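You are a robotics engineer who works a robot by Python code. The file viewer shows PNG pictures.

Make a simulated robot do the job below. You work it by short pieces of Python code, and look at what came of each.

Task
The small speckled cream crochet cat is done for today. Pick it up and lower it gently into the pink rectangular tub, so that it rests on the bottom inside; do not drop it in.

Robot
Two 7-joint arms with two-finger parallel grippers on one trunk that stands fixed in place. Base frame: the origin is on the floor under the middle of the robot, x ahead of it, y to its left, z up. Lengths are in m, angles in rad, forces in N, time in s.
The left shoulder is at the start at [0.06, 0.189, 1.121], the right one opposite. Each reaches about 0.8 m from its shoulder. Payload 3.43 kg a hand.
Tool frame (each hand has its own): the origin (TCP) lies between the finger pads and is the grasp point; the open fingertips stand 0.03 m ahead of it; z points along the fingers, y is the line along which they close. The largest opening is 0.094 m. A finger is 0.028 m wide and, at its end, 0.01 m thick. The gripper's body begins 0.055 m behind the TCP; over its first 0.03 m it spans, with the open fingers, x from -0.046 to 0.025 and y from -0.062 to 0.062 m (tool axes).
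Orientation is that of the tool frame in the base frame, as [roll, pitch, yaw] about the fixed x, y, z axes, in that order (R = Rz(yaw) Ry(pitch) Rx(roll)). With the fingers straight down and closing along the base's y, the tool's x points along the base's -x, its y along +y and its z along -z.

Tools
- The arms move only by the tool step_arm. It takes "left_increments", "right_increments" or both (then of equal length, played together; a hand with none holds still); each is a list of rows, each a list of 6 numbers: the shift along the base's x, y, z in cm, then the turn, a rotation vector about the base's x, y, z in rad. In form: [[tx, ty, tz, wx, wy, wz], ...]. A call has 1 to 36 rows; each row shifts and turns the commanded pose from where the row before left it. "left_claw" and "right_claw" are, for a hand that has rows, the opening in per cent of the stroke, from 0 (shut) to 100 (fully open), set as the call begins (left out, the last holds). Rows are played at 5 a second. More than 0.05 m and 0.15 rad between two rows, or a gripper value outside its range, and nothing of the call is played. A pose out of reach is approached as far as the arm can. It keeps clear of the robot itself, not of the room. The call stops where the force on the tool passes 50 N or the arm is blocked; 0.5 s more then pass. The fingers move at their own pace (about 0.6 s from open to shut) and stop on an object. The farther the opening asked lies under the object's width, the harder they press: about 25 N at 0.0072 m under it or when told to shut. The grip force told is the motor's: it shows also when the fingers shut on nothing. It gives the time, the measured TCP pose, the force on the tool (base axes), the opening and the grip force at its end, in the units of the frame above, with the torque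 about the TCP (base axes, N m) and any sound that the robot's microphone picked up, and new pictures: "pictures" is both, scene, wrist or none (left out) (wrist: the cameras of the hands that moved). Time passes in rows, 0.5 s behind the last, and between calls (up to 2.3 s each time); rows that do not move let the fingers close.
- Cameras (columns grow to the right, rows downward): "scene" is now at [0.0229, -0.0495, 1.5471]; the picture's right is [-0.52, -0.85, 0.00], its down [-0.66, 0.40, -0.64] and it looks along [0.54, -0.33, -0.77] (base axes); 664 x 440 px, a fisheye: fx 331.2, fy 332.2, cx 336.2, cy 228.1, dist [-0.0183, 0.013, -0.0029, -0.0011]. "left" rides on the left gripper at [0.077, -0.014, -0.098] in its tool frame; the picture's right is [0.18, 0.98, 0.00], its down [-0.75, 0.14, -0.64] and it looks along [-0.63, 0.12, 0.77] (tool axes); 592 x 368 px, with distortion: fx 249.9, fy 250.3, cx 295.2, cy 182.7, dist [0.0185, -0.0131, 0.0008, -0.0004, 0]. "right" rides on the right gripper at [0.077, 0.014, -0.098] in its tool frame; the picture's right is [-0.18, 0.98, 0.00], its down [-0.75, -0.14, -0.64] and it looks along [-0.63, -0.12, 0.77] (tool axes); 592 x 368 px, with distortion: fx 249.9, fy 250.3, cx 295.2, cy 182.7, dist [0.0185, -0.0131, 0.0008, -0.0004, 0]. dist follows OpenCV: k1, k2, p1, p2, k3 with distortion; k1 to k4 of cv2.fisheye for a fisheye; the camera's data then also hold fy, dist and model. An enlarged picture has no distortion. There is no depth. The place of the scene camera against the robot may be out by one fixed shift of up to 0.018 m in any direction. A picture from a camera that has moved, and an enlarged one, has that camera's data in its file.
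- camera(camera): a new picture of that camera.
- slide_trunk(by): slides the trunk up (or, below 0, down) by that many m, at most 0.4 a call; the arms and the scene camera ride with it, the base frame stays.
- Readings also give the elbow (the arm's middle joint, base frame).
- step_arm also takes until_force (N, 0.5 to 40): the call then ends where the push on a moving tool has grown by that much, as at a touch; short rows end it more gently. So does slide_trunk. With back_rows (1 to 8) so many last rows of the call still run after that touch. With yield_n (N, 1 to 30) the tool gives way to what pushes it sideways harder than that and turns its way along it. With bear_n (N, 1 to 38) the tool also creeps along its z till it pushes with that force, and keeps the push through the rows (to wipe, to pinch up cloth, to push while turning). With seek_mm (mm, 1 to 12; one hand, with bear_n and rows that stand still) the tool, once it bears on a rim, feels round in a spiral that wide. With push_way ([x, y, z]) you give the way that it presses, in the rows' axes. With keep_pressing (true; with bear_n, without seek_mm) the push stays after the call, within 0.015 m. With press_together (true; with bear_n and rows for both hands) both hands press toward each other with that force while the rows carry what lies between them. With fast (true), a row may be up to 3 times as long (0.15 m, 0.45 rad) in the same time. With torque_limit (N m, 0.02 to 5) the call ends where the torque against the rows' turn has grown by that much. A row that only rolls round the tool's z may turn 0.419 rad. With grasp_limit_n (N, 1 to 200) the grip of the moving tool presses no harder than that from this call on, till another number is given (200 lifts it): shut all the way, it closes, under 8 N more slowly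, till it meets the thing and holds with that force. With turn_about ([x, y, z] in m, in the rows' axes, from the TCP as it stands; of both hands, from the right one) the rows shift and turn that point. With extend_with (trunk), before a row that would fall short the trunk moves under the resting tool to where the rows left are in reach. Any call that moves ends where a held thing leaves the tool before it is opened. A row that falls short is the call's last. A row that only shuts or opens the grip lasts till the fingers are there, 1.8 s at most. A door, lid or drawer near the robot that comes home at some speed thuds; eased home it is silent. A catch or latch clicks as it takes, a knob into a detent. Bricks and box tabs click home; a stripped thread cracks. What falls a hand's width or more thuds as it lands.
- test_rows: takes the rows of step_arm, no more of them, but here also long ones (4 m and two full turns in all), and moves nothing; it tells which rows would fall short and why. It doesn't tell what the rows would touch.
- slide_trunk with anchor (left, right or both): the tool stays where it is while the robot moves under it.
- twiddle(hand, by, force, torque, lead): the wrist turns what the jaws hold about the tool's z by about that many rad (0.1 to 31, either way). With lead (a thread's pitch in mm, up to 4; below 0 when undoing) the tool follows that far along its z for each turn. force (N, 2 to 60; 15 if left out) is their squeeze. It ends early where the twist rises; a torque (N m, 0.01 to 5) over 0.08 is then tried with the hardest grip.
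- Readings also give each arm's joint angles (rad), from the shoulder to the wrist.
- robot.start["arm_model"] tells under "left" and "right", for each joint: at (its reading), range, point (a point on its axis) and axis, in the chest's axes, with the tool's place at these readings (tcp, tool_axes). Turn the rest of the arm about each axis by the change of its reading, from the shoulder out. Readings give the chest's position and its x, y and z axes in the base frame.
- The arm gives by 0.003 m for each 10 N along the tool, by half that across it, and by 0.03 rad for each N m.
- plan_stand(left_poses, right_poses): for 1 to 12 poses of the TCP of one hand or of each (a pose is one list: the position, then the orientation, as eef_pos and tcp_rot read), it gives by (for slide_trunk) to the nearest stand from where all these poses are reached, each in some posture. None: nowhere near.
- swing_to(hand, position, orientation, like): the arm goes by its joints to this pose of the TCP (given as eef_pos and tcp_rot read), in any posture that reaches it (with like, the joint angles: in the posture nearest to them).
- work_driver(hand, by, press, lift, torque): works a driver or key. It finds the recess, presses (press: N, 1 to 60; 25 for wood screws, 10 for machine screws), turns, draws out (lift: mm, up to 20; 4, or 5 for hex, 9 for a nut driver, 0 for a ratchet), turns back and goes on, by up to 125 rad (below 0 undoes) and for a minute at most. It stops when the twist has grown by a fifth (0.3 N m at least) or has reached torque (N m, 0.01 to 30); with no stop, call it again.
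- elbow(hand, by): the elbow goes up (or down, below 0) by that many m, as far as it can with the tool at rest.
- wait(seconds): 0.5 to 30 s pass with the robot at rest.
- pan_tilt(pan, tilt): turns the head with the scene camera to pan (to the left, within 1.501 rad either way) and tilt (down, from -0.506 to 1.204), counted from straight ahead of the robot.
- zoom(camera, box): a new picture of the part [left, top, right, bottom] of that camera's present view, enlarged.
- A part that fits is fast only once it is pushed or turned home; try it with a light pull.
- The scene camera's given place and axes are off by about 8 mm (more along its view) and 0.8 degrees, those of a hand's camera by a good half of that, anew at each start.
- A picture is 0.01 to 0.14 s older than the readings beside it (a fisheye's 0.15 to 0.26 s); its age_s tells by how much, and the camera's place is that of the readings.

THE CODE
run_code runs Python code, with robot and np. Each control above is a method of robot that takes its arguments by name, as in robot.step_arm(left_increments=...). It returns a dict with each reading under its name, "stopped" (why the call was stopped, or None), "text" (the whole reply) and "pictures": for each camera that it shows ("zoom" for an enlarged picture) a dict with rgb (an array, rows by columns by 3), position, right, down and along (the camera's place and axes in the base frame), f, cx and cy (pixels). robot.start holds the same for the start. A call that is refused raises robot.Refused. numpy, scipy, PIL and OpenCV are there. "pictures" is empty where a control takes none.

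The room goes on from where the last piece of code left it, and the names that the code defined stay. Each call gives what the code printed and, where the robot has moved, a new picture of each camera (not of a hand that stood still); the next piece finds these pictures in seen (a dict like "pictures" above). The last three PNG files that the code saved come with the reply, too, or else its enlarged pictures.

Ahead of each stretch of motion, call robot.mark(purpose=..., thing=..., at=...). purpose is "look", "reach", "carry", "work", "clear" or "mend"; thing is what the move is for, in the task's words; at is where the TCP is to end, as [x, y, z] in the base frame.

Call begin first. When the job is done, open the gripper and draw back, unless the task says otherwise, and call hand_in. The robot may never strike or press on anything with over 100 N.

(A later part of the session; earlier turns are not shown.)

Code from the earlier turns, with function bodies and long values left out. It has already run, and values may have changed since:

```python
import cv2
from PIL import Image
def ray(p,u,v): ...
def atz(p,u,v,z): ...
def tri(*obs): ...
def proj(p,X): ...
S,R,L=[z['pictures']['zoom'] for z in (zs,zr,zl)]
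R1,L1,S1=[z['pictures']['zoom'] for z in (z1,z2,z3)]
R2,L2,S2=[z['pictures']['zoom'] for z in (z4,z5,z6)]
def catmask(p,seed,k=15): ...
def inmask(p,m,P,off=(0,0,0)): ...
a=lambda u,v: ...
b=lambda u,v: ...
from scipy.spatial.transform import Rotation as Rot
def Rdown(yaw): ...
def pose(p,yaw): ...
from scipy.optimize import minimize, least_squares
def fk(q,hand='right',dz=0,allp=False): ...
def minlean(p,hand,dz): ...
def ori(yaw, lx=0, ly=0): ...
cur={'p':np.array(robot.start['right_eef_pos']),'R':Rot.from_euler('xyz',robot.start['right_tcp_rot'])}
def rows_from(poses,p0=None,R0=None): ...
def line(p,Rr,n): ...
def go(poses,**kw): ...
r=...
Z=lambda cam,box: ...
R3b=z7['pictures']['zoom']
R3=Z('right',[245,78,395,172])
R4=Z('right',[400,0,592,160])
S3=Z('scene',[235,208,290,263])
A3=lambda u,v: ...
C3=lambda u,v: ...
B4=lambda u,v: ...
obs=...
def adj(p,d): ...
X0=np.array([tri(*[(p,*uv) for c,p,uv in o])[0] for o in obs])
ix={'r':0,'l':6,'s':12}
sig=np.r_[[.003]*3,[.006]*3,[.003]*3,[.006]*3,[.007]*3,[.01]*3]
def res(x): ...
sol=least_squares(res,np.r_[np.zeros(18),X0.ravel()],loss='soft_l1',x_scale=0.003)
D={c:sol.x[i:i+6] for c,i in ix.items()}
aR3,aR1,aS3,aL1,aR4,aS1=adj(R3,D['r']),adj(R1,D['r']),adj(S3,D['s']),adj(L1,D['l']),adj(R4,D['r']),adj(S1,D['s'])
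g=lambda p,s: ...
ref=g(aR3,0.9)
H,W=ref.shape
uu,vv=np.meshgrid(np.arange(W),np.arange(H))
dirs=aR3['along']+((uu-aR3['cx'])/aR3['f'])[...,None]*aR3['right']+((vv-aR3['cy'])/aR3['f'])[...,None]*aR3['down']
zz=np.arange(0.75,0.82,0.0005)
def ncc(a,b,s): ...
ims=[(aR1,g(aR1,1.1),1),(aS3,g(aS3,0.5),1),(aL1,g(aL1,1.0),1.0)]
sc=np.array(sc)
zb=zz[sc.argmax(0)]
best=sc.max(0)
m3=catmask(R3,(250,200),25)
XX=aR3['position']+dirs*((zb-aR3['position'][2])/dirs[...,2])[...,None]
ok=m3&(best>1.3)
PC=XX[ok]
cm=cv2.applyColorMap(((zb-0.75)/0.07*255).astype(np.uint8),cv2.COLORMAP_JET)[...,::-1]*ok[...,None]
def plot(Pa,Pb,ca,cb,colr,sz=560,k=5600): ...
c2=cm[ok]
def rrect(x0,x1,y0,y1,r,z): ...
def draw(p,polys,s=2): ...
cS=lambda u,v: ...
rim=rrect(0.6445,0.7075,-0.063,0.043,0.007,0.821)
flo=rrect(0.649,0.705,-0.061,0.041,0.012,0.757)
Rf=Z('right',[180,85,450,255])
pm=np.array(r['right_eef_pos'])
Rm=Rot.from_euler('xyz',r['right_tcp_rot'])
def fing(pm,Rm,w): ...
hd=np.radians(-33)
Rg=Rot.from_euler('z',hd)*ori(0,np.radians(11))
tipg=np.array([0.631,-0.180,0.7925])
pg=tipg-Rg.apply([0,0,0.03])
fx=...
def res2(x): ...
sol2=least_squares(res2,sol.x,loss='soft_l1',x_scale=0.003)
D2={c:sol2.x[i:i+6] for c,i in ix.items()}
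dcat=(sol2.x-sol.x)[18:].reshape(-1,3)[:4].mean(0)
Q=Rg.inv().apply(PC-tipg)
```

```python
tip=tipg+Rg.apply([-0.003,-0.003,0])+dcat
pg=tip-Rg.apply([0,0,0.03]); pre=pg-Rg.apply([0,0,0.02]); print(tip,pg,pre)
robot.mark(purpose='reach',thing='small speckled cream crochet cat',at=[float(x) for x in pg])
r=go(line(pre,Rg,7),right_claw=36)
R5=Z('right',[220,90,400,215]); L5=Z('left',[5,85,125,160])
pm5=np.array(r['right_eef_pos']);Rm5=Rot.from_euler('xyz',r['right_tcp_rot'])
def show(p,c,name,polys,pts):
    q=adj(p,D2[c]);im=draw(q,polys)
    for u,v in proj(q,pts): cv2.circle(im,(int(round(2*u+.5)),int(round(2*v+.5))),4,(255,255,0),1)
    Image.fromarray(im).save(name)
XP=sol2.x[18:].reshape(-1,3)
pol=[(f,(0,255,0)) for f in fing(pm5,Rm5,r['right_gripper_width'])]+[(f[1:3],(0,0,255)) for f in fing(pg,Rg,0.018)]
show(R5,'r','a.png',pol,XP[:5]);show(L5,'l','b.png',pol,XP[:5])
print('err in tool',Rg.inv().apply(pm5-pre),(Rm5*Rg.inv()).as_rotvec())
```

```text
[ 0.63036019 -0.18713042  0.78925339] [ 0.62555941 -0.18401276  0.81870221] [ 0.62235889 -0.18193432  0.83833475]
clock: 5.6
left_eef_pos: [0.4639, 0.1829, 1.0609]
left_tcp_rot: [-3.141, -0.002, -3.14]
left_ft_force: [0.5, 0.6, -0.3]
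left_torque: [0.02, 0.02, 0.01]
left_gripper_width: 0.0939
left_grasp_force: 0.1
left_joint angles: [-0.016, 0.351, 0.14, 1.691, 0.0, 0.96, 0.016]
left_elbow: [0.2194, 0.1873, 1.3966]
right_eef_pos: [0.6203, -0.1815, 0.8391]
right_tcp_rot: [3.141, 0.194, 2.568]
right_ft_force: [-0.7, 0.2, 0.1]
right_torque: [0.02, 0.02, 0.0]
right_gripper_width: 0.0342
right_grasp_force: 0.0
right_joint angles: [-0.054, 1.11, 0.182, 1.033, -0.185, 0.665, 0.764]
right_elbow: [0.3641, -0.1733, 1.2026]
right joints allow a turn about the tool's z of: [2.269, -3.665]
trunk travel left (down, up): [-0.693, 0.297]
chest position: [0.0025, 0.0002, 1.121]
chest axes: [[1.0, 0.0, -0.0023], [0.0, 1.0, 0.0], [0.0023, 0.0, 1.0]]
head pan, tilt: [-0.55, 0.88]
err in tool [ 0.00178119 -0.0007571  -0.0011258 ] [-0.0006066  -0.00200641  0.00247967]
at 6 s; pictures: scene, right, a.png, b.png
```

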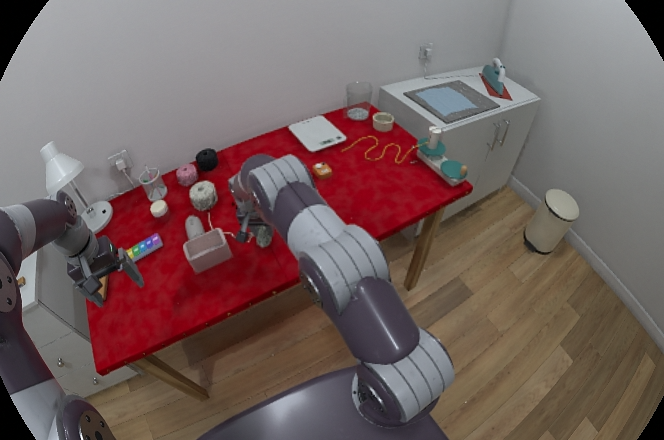

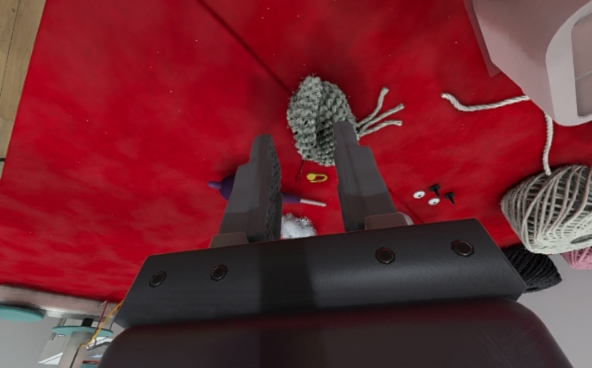

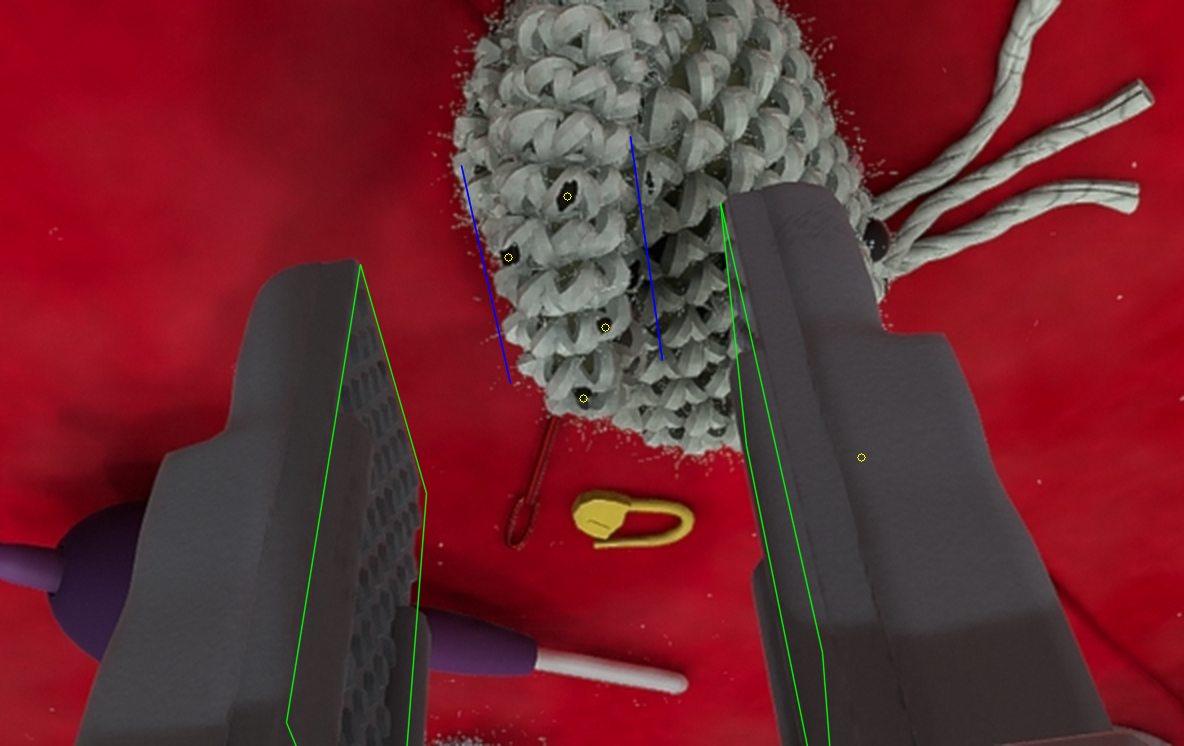

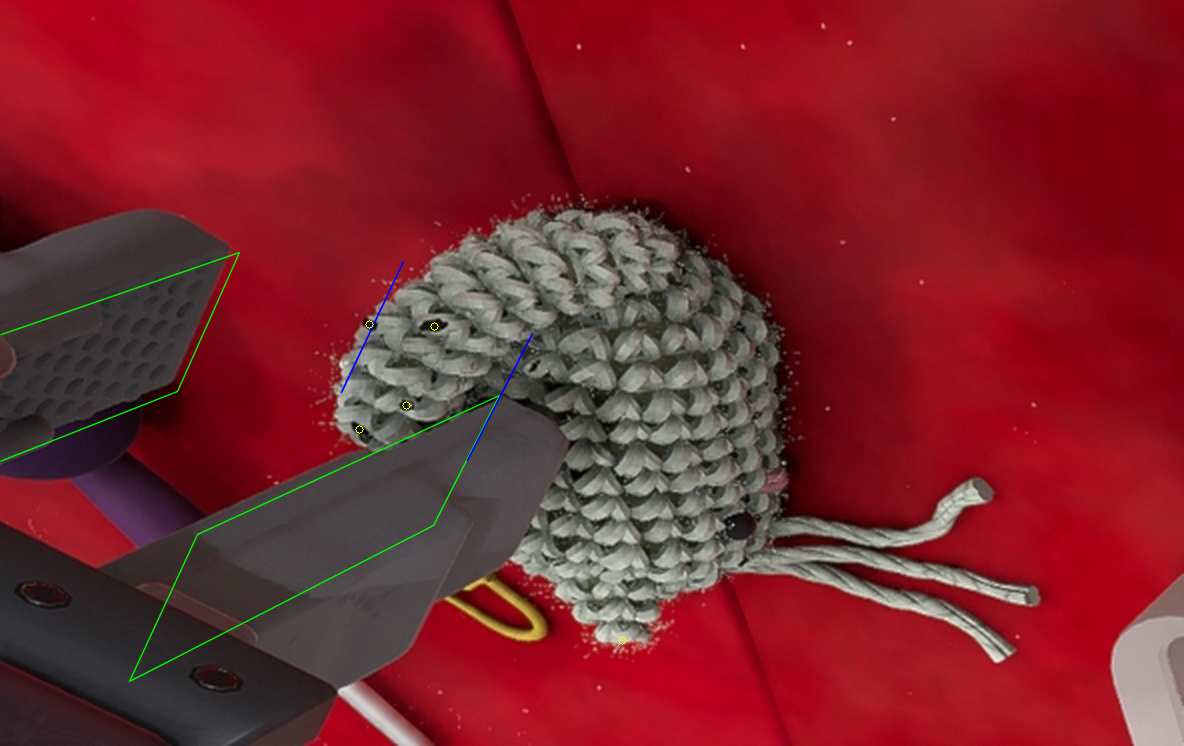

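```python
r=go(line(pg+Rg.apply([-0.001,0.0007,0.0015]),Rg,5),until_force=4)
if not r['stopped']:
    r=go([(cur['p'],cur['R'])]*2,right_claw=0,grasp_limit_n=14)
R6=Z('right',[220,80,420,215]); L6=Z('left',[5,85,125,160])
pm6=np.array(r['right_eef_pos']);Rm6=Rot.from_euler('xyz',r['right_tcp_rot'])
pol=[(f,(0,255,0)) for f in fing(pm6,Rm6,r['right_gripper_width'])]
show(R6,'r','a.png',pol,XP[:8]);show(L6,'l','b.png',pol,XP[:8])
```

```text
clock: 7.0
left_eef_pos: [0.464, 0.1829, 1.0609]
left_tcp_rot: [-3.141, -0.002, -3.14]
left_ft_force: [0.7, 0.4, -0.2]
left_torque: [-0.03, 0.0, -0.02]
left_gripper_width: 0.0939
left_grasp_force: 0.1
left_joint angles: [-0.016, 0.351, 0.14, 1.691, 0.0, 0.96, 0.016]
left_elbow: [0.2194, 0.1873, 1.3966]
right_eef_pos: [0.6256, -0.1838, 0.818]
right_tcp_rot: [3.14, 0.196, 2.568]
right_ft_force: [0.7, 0.4, 0.5]
right_torque: [-0.01, -0.02, -0.05]
right_gripper_width: 0.0342
right_grasp_force: 0.1
right_joint angles: [-0.051, 1.185, 0.169, 0.97, -0.183, 0.663, 0.759]
right_elbow: [0.3706, -0.1716, 1.1811]
right joints allow a turn about the tool's z of: [2.269, -3.665]
trunk travel left (down, up): [-0.693, 0.297]
chest position: [0.0026, 0.0002, 1.121]
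chest axes: [[1.0, 0.0, -0.0024], [0.0, 1.0, 0.0], [0.0024, 0.0, 1.0]]
head pan, tilt: [-0.55, 0.88]
clock: 8.7
left_eef_pos: [0.4639, 0.183, 1.0609]
left_tcp_rot: [-3.141, -0.002, -3.14]
left_ft_force: [1.1, 0.4, -1.3]
left_mean force: [-0.01, 0.12, -0.08]
left_torque: [0.04, 0.01, 0.02]
left_gripper_width: 0.0939
left_grasp_force: 0.1
left_joint angles: [-0.016, 0.351, 0.14, 1.691, 0.0, 0.96, 0.016]
left_elbow: [0.2194, 0.1873, 1.3966]
right_eef_pos: [0.6252, -0.1835, 0.8172]
right_tcp_rot: [-3.141, 0.197, 2.568]
right_ft_force: [0.6, 0.1, 1.4]
right_mean force: [0.13, -0.05, 0.37]
right_torque: [0.0, -0.04, -0.06]
right_gripper_width: 0.0061
right_grasp_force: 18.3
right_joint angles: [-0.052, 1.183, 0.171, 0.972, -0.19, 0.661, 0.766]
right_elbow: [0.3706, -0.1716, 1.1811]
right joints allow a turn about the tool's z of: [2.269, -3.665]
trunk travel left (down, up): [-0.693, 0.297]
chest position: [0.0025, 0.0003, 1.121]
chest axes: [[1.0, 0.0, -0.0023], [0.0, 1.0, -0.0001], [0.0023, 0.0001, 1.0]]
head pan, tilt: [-0.55, 0.88]
at 9 s; pictures: scene, right, a.png, b.png
```

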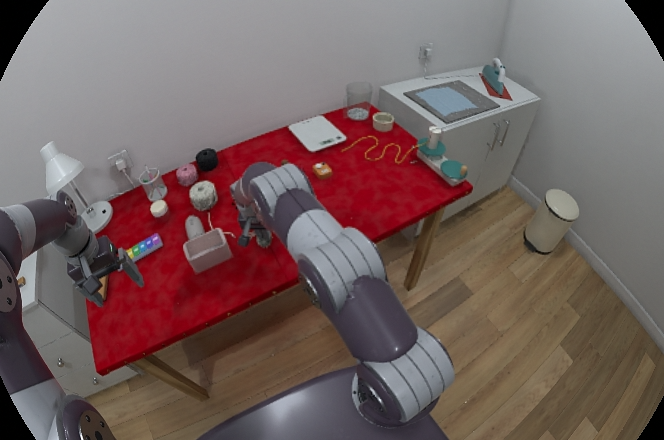

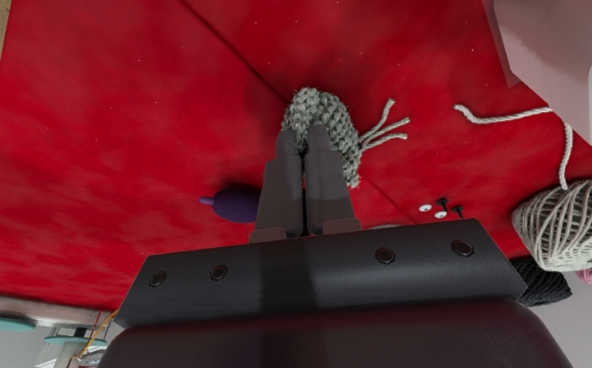

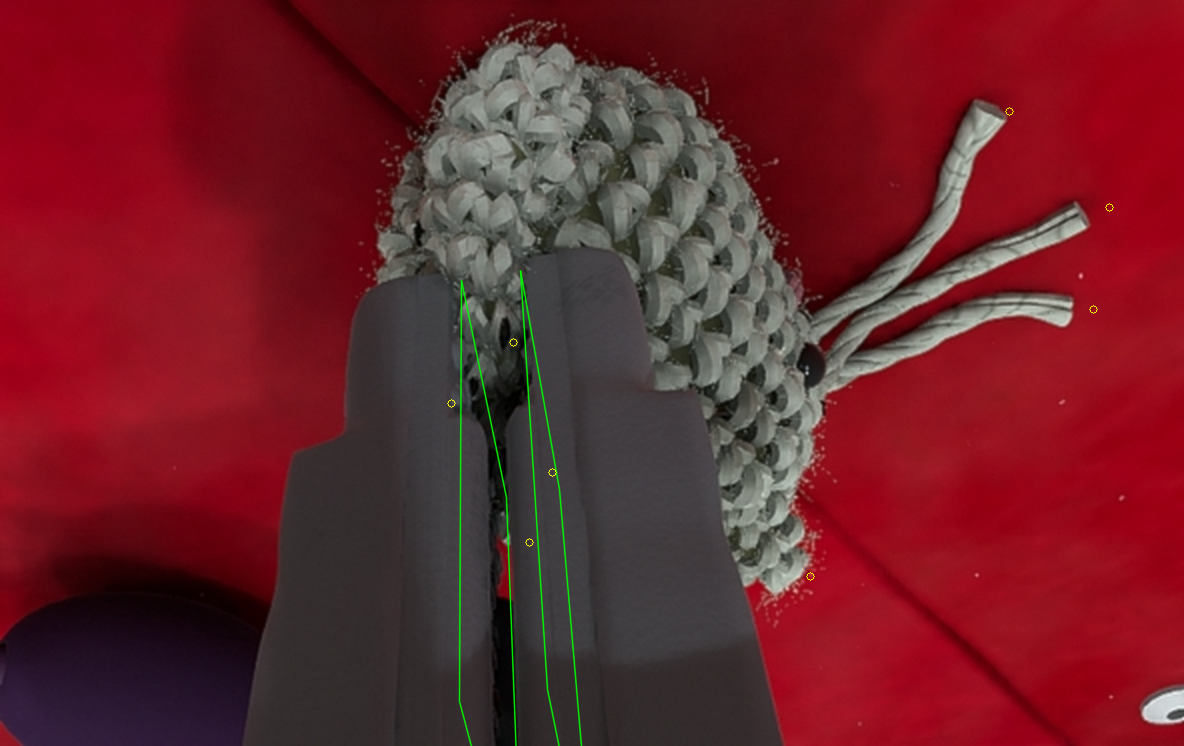

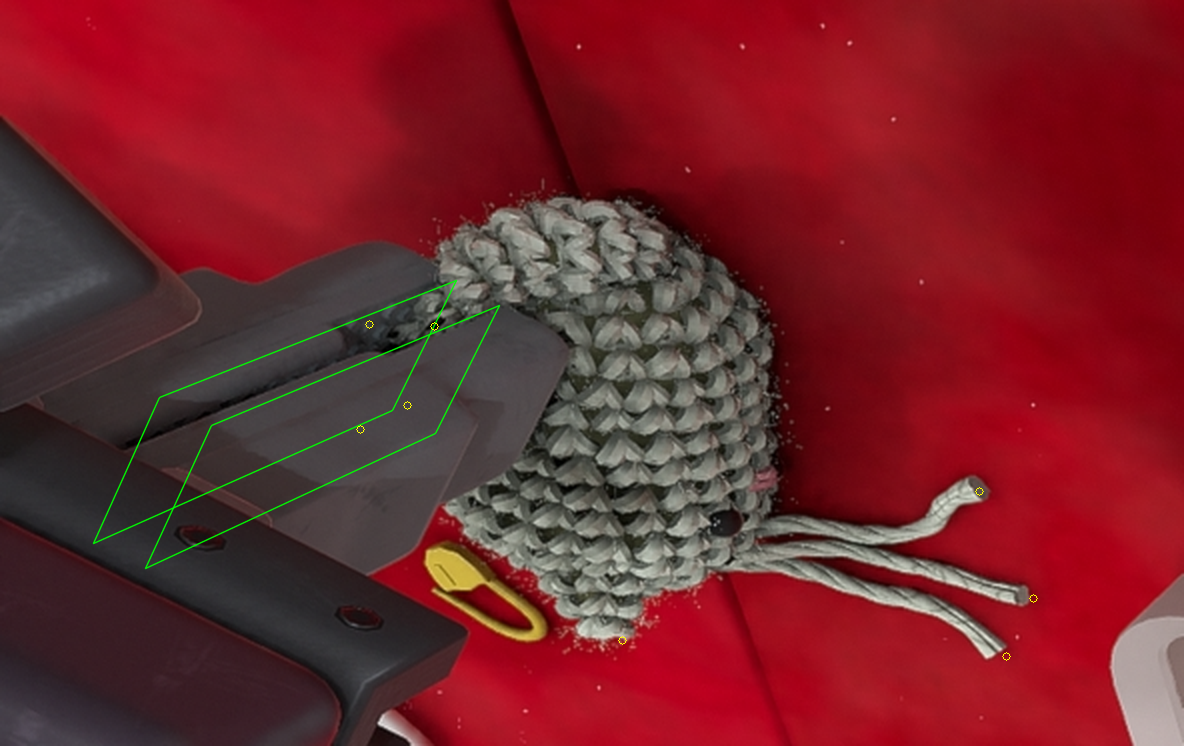

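```python
pG,RG=cur['p'].copy(),cur['R']
def bez(P,n,Rend,rpow=1):
    rv=(Rend*cur['R'].inv()).as_rotvec();out=[]
    for i in range(n):
        s=(1-np.cos(np.pi*(i+1)/n))/2;Q_=[cur['p']]+[np.array(p) for p in P]
        while len(Q_)>1: Q_=[a*(1-s)+b*s for a,b in zip(Q_[:-1],Q_[1:])]
        out.append((Q_[0],Rot.from_rotvec(rv*s**rpow)*cur['R']))
    return out
ps=bez([pG+[0,0,0.08],pG+[0.012,0.04,0.10]],10,Rot.from_euler('z',0.3)*RG,2)
t=robot.test_rows(right_increments=rows_from(ps));print(t['text'])
robot.mark(purpose='carry',thing='small speckled cream crochet cat',at=[0.672,-0.04,0.822])
if 'every row' in t['text']:
    r=go(ps)
    R7=Z('right',[220,80,420,215]); L7=Z('left',[0,110,150,215]); S7=Z('scene',[215,190,285,260])
    pm7=np.array(r['right_eef_pos']);Rm7=Rot.from_euler('xyz',r['right_tcp_rot'])
    mv=lambda X,p,Rr: p+Rr.apply(Rm6.inv().apply(X-pm6))
    pol=[(f,(0,255,0)) for f in fing(pm7,Rm7,r['right_gripper_width'])]
    show(R7,'r','a.png',pol,mv(XP[:8],pm7,Rm7));show(L7,'l','b.png',pol,mv(XP[:8],pm7,Rm7));show(S7,'s','c.png',pol,mv(XP[:8],pm7,Rm7))
```

```text
every row is in reach
clock: 10.9
left_eef_pos: [0.464, 0.1831, 1.0608]
left_tcp_rot: [-3.141, -0.002, -3.14]
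left_ft_force: [0.0, 0.4, -0.7]
left_torque: [0.01, -0.01, 0.0]
left_gripper_width: 0.0939
left_grasp_force: 0.1
left_joint angles: [-0.016, 0.351, 0.138, 1.691, 0.0, 0.96, 0.016]
left_elbow: [0.2194, 0.1873, 1.3966]
right_eef_pos: [0.6375, -0.143, 0.9179]
right_tcp_rot: [-3.139, 0.197, 2.864]
right_ft_force: [0.6, 0.6, -0.4]
right_torque: [0.03, -0.02, 0.01]
right_gripper_width: 0.0061
right_grasp_force: 18.2
right_joint angles: [-0.105, 1.021, 0.113, 1.014, -0.103, 0.813, 0.447]
right_elbow: [0.3511, -0.1557, 1.2395]
right joints allow a turn about the tool's z of: [2.443, -3.316]
trunk travel left (down, up): [-0.693, 0.297]
chest position: [0.0025, 0.0004, 1.121]
chest axes: [[1.0, 0.0, -0.0023], [0.0, 1.0, -0.0002], [0.0023, 0.0002, 1.0]]
head pan, tilt: [-0.55, 0.88]
at 11 s; pictures: scene, right, a.png, b.png, c.png
```

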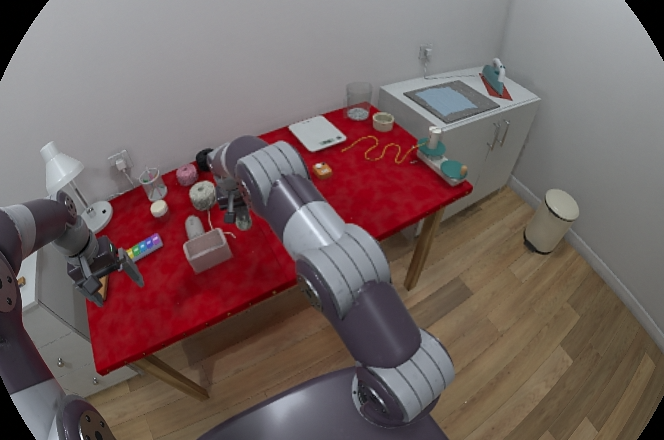

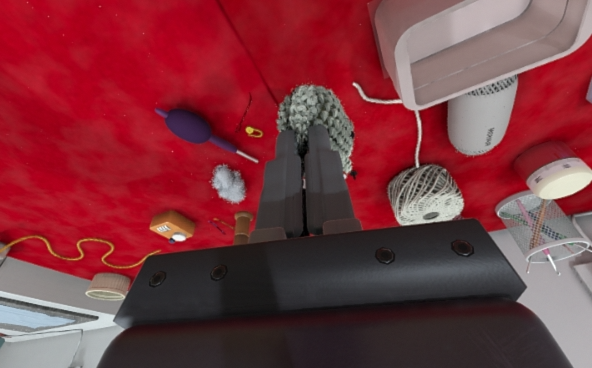

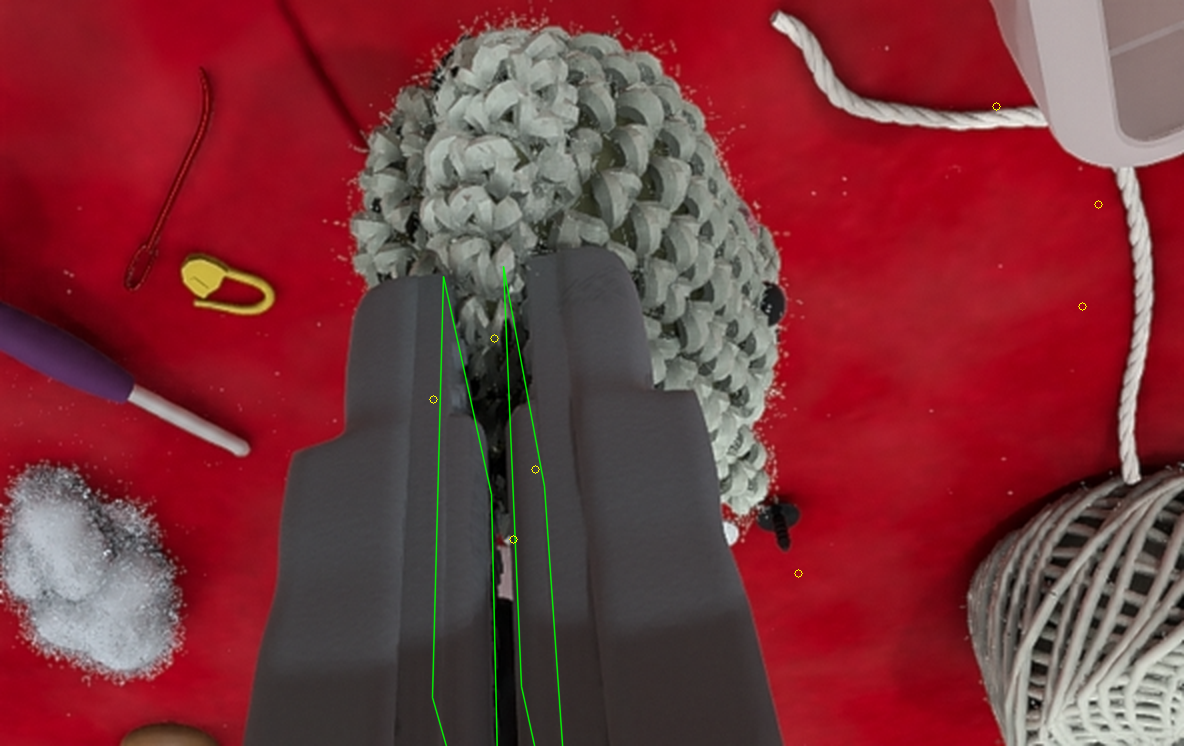

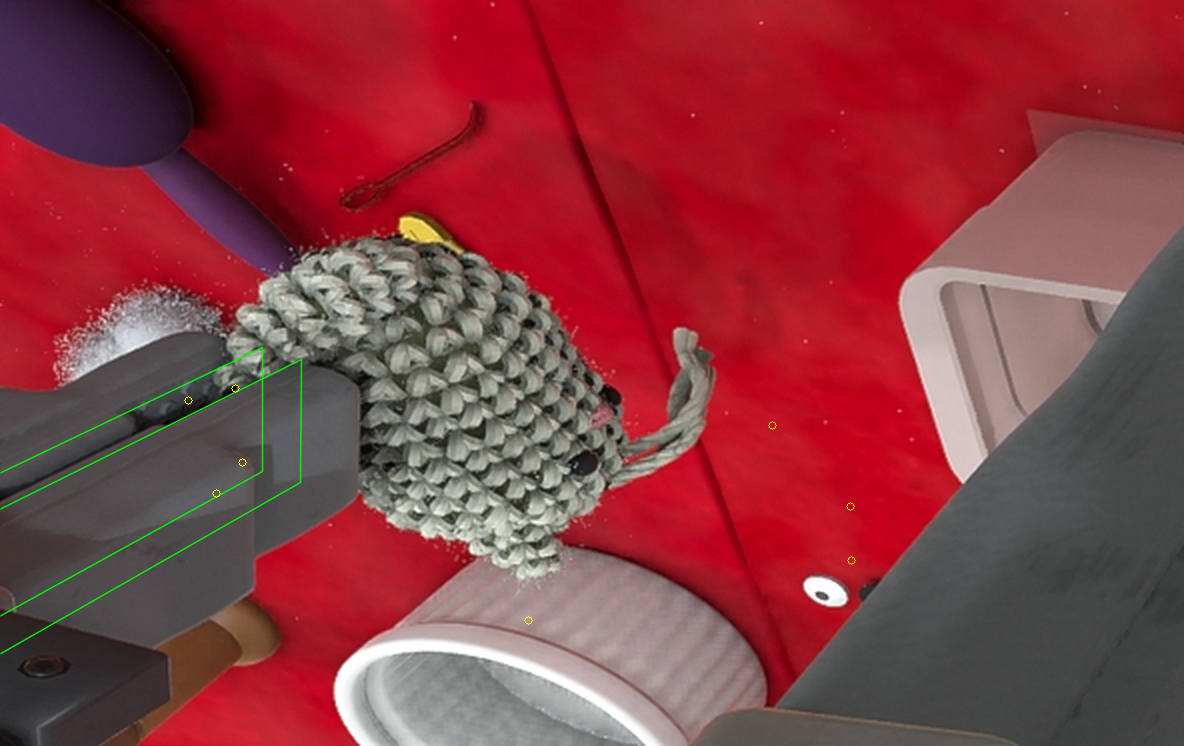

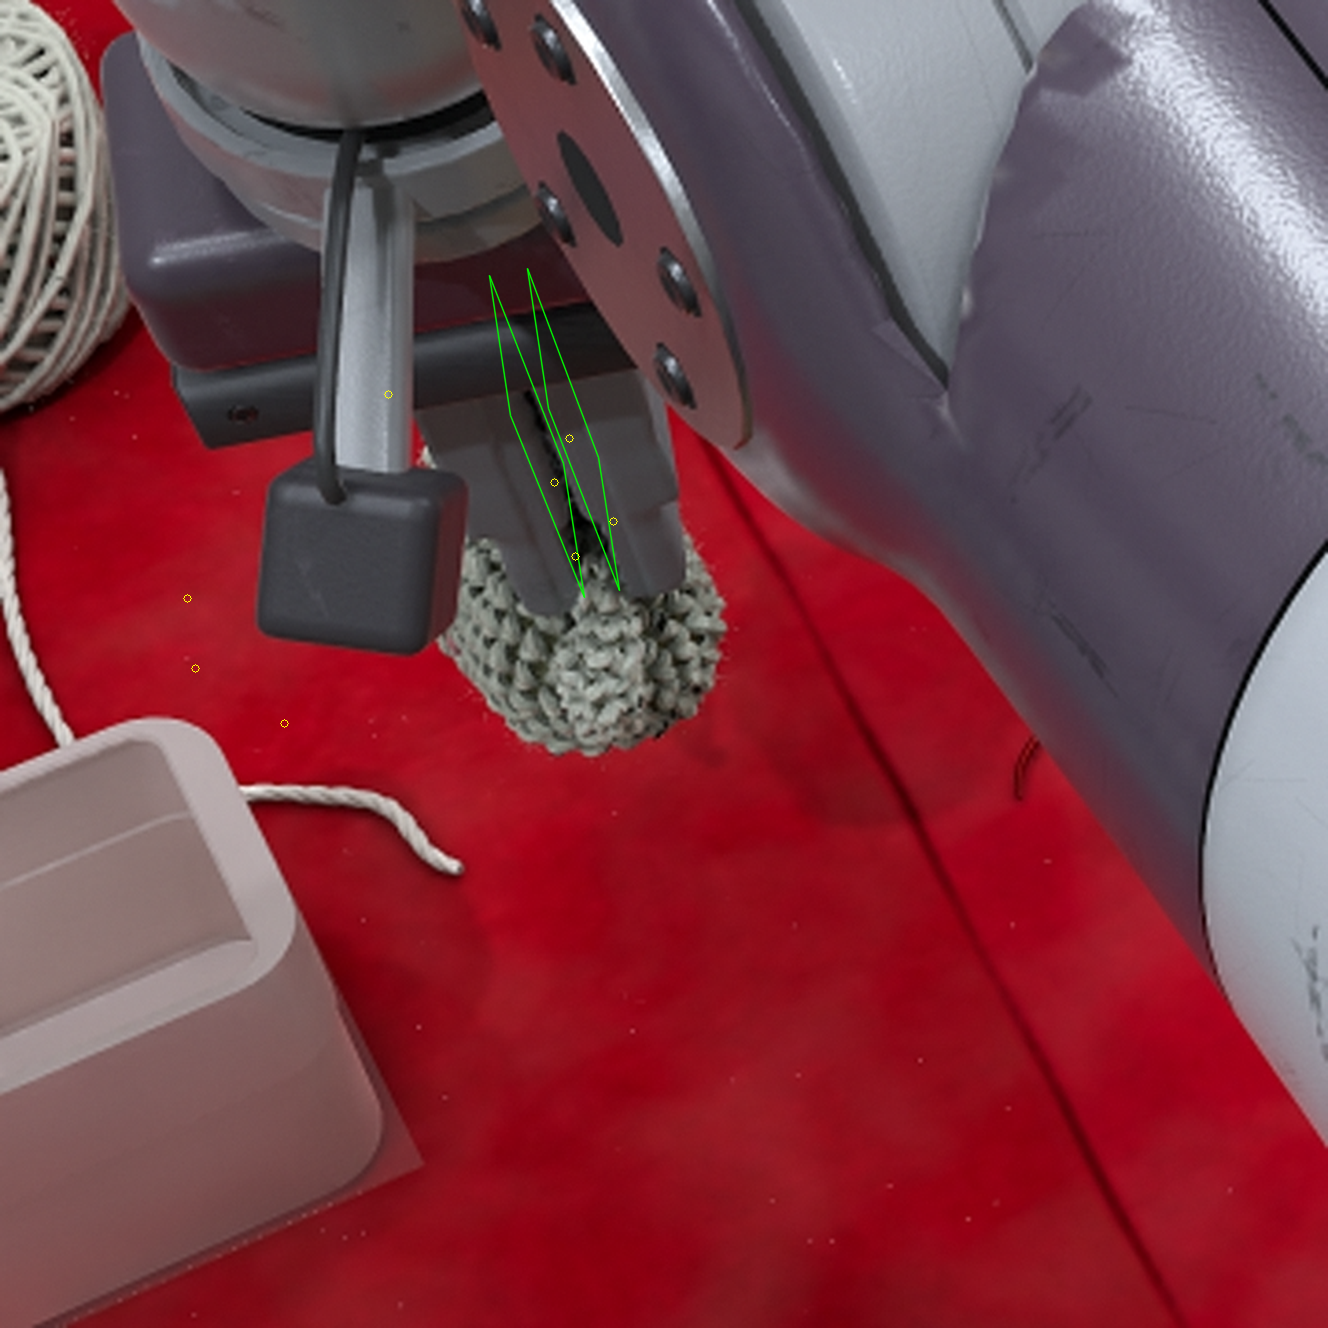

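```python
r7,l7,s7=adj(R7,D2['r']),adj(L7,D2['l']),adj(S7,D2['s'])
ear7=tri((r7,*B4(745,503)),(l7,*B4(537,572)));eye7=tri((r7,*B4(772,303)),(l7,*B4(584,463)))
print(ear7,eye7)
eye0=tri((adj(R5,D2['r']),*B4(873,240)),(adj(L5,D2['l']),*B4(741,526)));print(eye0)
print('rigid',mv(np.array([XP[4],eye0[0]]),pm7,Rm7))
# yarn tips: assumed to hang under their root
for z in (0.79,0.80,0.81,0.82): print(z,atz(l7,*B4(685,332),z).round(3))
for z in (0.83,0.84,0.85): print('root',z,atz(l7,*B4(615,465),z).round(3))
piv=np.array([0.619,-0.176,0.792])
src=np.array([XP[4],eye0[0]])-piv; dst=np.array([ear7[0],eye7[0]])-mv(piv,pm7,Rm7)
Rc,e=Rot.align_vectors(dst,src);print('sag',np.degrees((Rc*(Rm7*Rm6.inv()).inv()).as_rotvec()),e)
# body model in table pose
u=np.random.default_rng(0).normal(size=(3000,3));u/=((u[:,0]**4+(u[:,1]**2+u[:,2]**2)**2)**.25)[:,None]
B0=Rot.from_euler('z',np.radians(-14)).apply(u*[0.030,0.0225,0.0195])+np.array([0.649,-0.1805,0.772])+dcat
B0=np.vstack([B0,XP[4],XP[4]+[-0.002,-0.014,-0.022],np.array([0.610,-0.168,0.78])+dcat])
B7=Rc.apply(B0-piv)+mv(piv,pm7,Rm7)
def hull(p,X):
    uv=proj(p,X).astype(np.float32);return X[cv2.convexHull(uv,returnPoints=False)[:,0]]
rim=rrect(0.641,0.7062,-0.0652,0.043,0.007,0.8166)
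for p,n in ((r7,'a'),(l7,'b'),(s7,'c')): Image.fromarray(draw(p,[(hull(p,B7),(0,255,0)),(rim,(0,0,255))])).save(n+'.png')
```

```text
(array([ 0.6947, -0.1301,  0.8714]), [0.0004, 0.0004]) (array([ 0.669 , -0.1172,  0.8632]), [0.0003, 0.0003])
(array([ 0.6697, -0.1675,  0.7675]), [0.0001, 0.0001])
rigid [[ 0.69805016 -0.12576914  0.88262332]
 [ 0.67538191 -0.11482398  0.86812639]]
0.79 [ 0.691 -0.148  0.79 ]
0.8 [ 0.682 -0.139  0.8  ]
0.81 [ 0.674 -0.131  0.81 ]
0.82 [ 0.666 -0.122  0.82 ]
root 0.83 [ 0.7   -0.142  0.83 ]
root 0.84 [ 0.691 -0.133  0.84 ]
root 0.85 [ 0.681 -0.124  0.85 ]
sag [ 4.16233337 10.62841024 -4.31799101] 0.0037480816626515503
at 11 s; pictures: a.png, b.png, c.png
```

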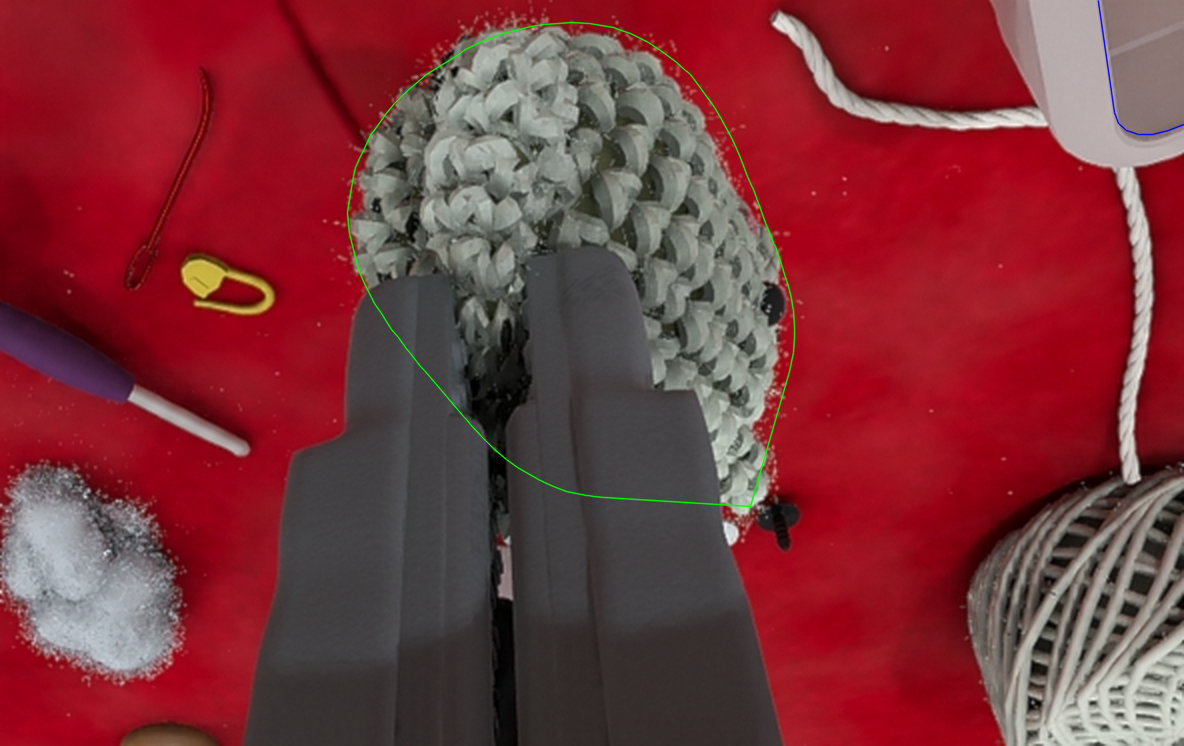

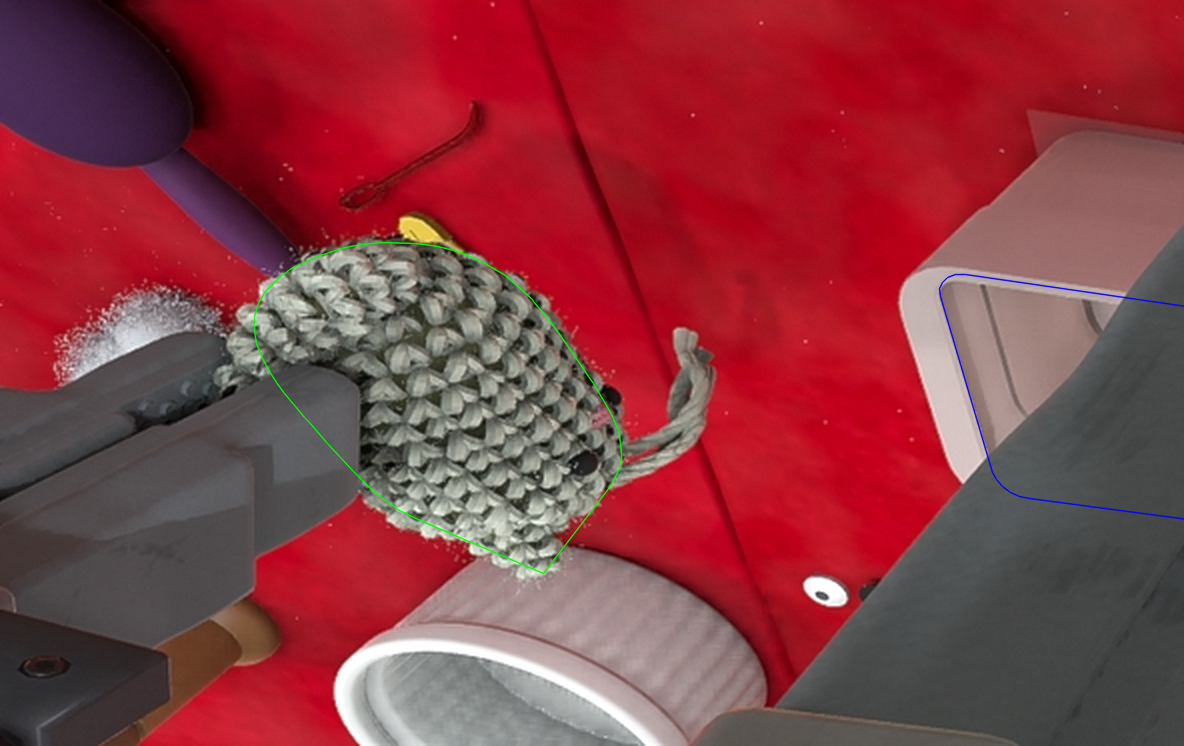

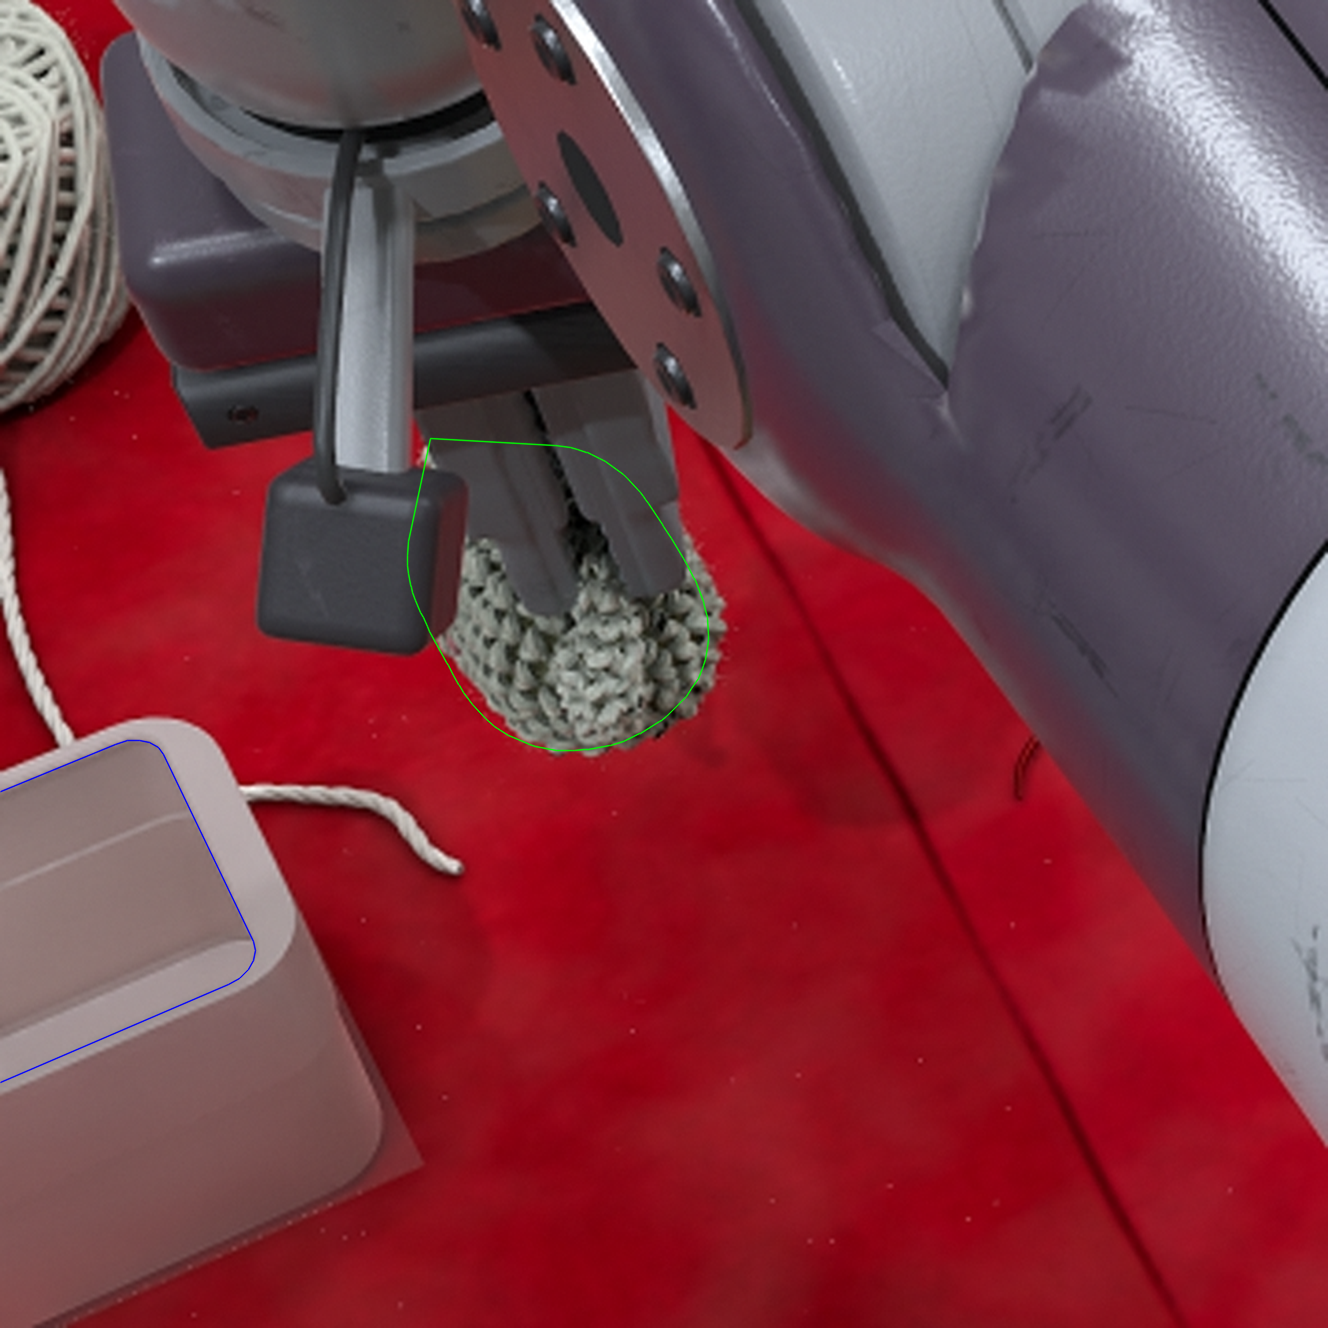

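```python
Bt=Rm7.inv().apply(B7+[0,-0.001,0]-pm7)
def fpts(w):
    o=[]
    for s in (1,-1):
        for z in np.arange(0.03,-0.05,-0.002):
            th=0.010 if z>0.014 else 0.0145
            for x in (-.014,.014): o+=[[x,s*(w/2+th),z],[x,s*w/2,z]]
    return np.array(o)
FLOOR=0.755
for dy,roll,pit in ((85,8,0),(90,8,3),(95,8,3),(90,7,4),(90,10,3)):
    Rp=Rot.from_rotvec([np.radians(pit),-np.radians(roll),0])*Rot.from_euler('z',np.radians(dy))*cur['R']
    Bp=Rp.apply(Bt);lo,hi=Bp.min(0),Bp.max(0)
    pp=np.array([0.674-(lo[0]+hi[0])/2,-0.013-(lo[1]+hi[1])/2,FLOOR-lo[2]])
    F=pp+Rp.apply(fpts(0.02));F=F[F[:,2]<0.822]
    print(dy,roll,pit,'size',(hi-lo).round(3),'tcp',pp.round(4),'fing',F.min(0).round(4),F.max(0).round(4),
      robot.test_rows(right_increments=rows_from([(np.r_[pp[:2],0.945],Rp),(pp+[0,0,0.06],Rp),(pp-[0,0,0.008],Rp)]))['text'])
```

```text
85 8 0 size [0.048 0.08  0.043] tcp [ 0.6705 -0.0317  0.8307] fing [ 0.6442 -0.0515  0.7959] [ 0.6996 -0.0064  0.8219] right hand would fall short: row 1 (row 1: joint 6 at its end (1 is at the shoulder); short by 0.004 m and 0.035 rad; another posture of the arm reaches the last pose; with extend_with the robot looks for a place from which the rows are in reach)
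90 8 3 size [0.046 0.081 0.042] tcp [ 0.672  -0.0332  0.8294] fing [ 0.6457 -0.0511  0.7946] [ 0.7    -0.0076  0.8211] right hand would fall short: row 1 (row 1: joint 6 at its end (1 is at the shoulder); short by 0.008 m and 0.087 rad; another posture of the arm reaches the last pose; with extend_with the robot looks for a place from which the rows are in reach)
95 8 3 size [0.046 0.08  0.042] tcp [ 0.6733 -0.0322  0.8298] fing [ 0.6477 -0.0483  0.7949] [ 0.7001 -0.0079  0.8217] right hand would fall short: row 1, 2, 3 (row 1: joint 6 at its end (1 is at the shoulder); short by 0.014 m and 0.175 rad; no clear posture reaches the last pose from here; it does with the tool turned by [-0.035, -0.244, -0.07] rad about the base axes; with extend_with the robot looks for a place from which the rows are in reach)
90 7 4 size [0.045 0.081 0.042] tcp [ 0.673  -0.0339  0.8289] fing [ 0.6465 -0.0521  0.7943] [ 0.7021 -0.0078  0.822 ] right hand would fall short: row 1, 2 (row 1: joint 6 at its end (1 is at the shoulder); short by 0.012 m and 0.14 rad; the last pose is in reach with the trunk moved by -0.05 m; with extend_with the robot looks for a place from which the rows are in reach)
90 10 3 size [0.046 0.081 0.042] tcp [ 0.6701 -0.0332  0.8293] fing [ 0.6437 -0.0511  0.7939] [ 0.6989 -0.0076  0.822 ] every row is in reach
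at 12 s; pictures: scene
```

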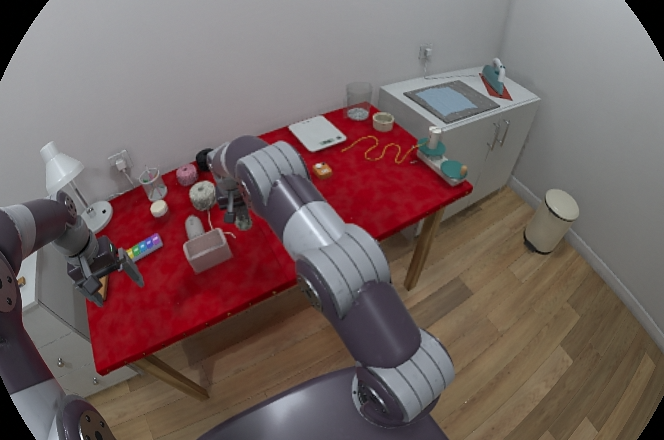

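```python
Rp=Rot.from_rotvec([np.radians(3),-np.radians(10.5),0])*Rot.from_euler('z',np.radians(87))*cur['R']
Bp=Rp.apply(Bt);lo,hi=Bp.min(0),Bp.max(0)
pp=np.array([0.676-(lo[0]+hi[0])/2,-0.012-(lo[1]+hi[1])/2,FLOOR-lo[2]]);print(pp)
ps=bez([cur['p']+[0.005,0.025,0.04],np.r_[pp[0]-0.004,pp[1]-0.005,0.952],np.r_[pp[:2],0.92]],16,Rp)
yt=Rm7.inv().apply(np.array([0.678,-0.133,0.803])-pm7)
print(np.array([p+Rr.apply(yt) for p,Rr in ps]).round(3)[3:12])
t=robot.test_rows(right_increments=rows_from(ps));print(t['text'],np.linalg.norm(np.array(rows_from(ps))[:,3:],axis=1).max())
if np.linalg.norm(np.array(rows_from(ps))[:,3:],axis=1).max()>0.148:
    ps=bez([cur['p']+[0.005,0.025,0.04],np.r_[pp[0]-0.004,pp[1]-0.005,0.952],np.r_[pp[:2],0.92]],17,Rp)
if 'every row' in t['text']:
    robot.mark(purpose='carry',thing='small speckled cream crochet cat',at=[float(x) for x in pp])
    r=go(ps)
    R8=Z('right',[190,30,440,200]); L8=Z('left',[60,130,260,260]); S8=Z('scene',[165,190,255,280])
    pm8=np.array(r['right_eef_pos']);Rm8=Rot.from_euler('xyz',r['right_tcp_rot'])
    for p,c,n in ((R8,'r','a'),(L8,'l','b'),(S8,'s','c')):
        q=adj(p,D2[c]);Image.fromarray(draw(q,[(hull(q,pm8+Rm8.apply(Bt)),(0,255,0)),(rim,(0,0,255))])).save(n+'.png')
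```

```text
[ 0.670823   -0.03267218  0.828967  ]
[[ 0.682 -0.112  0.818]
 [ 0.684 -0.099  0.824]
 [ 0.686 -0.083  0.829]
 [ 0.687 -0.065  0.832]
 [ 0.689 -0.047  0.833]
 [ 0.689 -0.03   0.832]
 [ 0.689 -0.015  0.829]
 [ 0.689 -0.003  0.825]
 [ 0.688  0.005  0.82 ]]
every row is in reach 0.149046575361008
clock: 15.4
left_eef_pos: [0.4648, 0.1829, 1.0602]
left_tcp_rot: [-3.141, -0.002, -3.14]
left_ft_force: [0.6, -0.3, 0.4]
left_torque: [0.01, 0.0, 0.0]
left_gripper_width: 0.0939
left_grasp_force: 0.0
left_joint angles: [-0.016, 0.351, 0.14, 1.691, 0.0, 0.96, 0.016]
left_elbow: [0.2194, 0.1873, 1.3966]
right_eef_pos: [0.6686, -0.0318, 0.9198]
right_tcp_rot: [-2.983, 0.301, -1.859]
right_ft_force: [1.1, -0.1, -0.1]
right_torque: [0.05, 0.0, 0.0]
right_gripper_width: 0.0061
right_grasp_force: 17.7
right_joint angles: [-0.192, 1.192, 0.047, 0.771, 0.246, 0.859, -1.203]
right_elbow: [0.3639, -0.1291, 1.199]
right joints allow a turn about the tool's z of: [4.189, -1.745]
trunk travel left (down, up): [-0.693, 0.297]
chest position: [0.0027, 0.0006, 1.121]
chest axes: [[1.0, 0.0, -0.0025], [0.0, 1.0, -0.0003], [0.0025, 0.0003, 1.0]]
head pan, tilt: [-0.55, 0.88]
at 15 s; pictures: scene, right, a.png, b.png, c.png
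```

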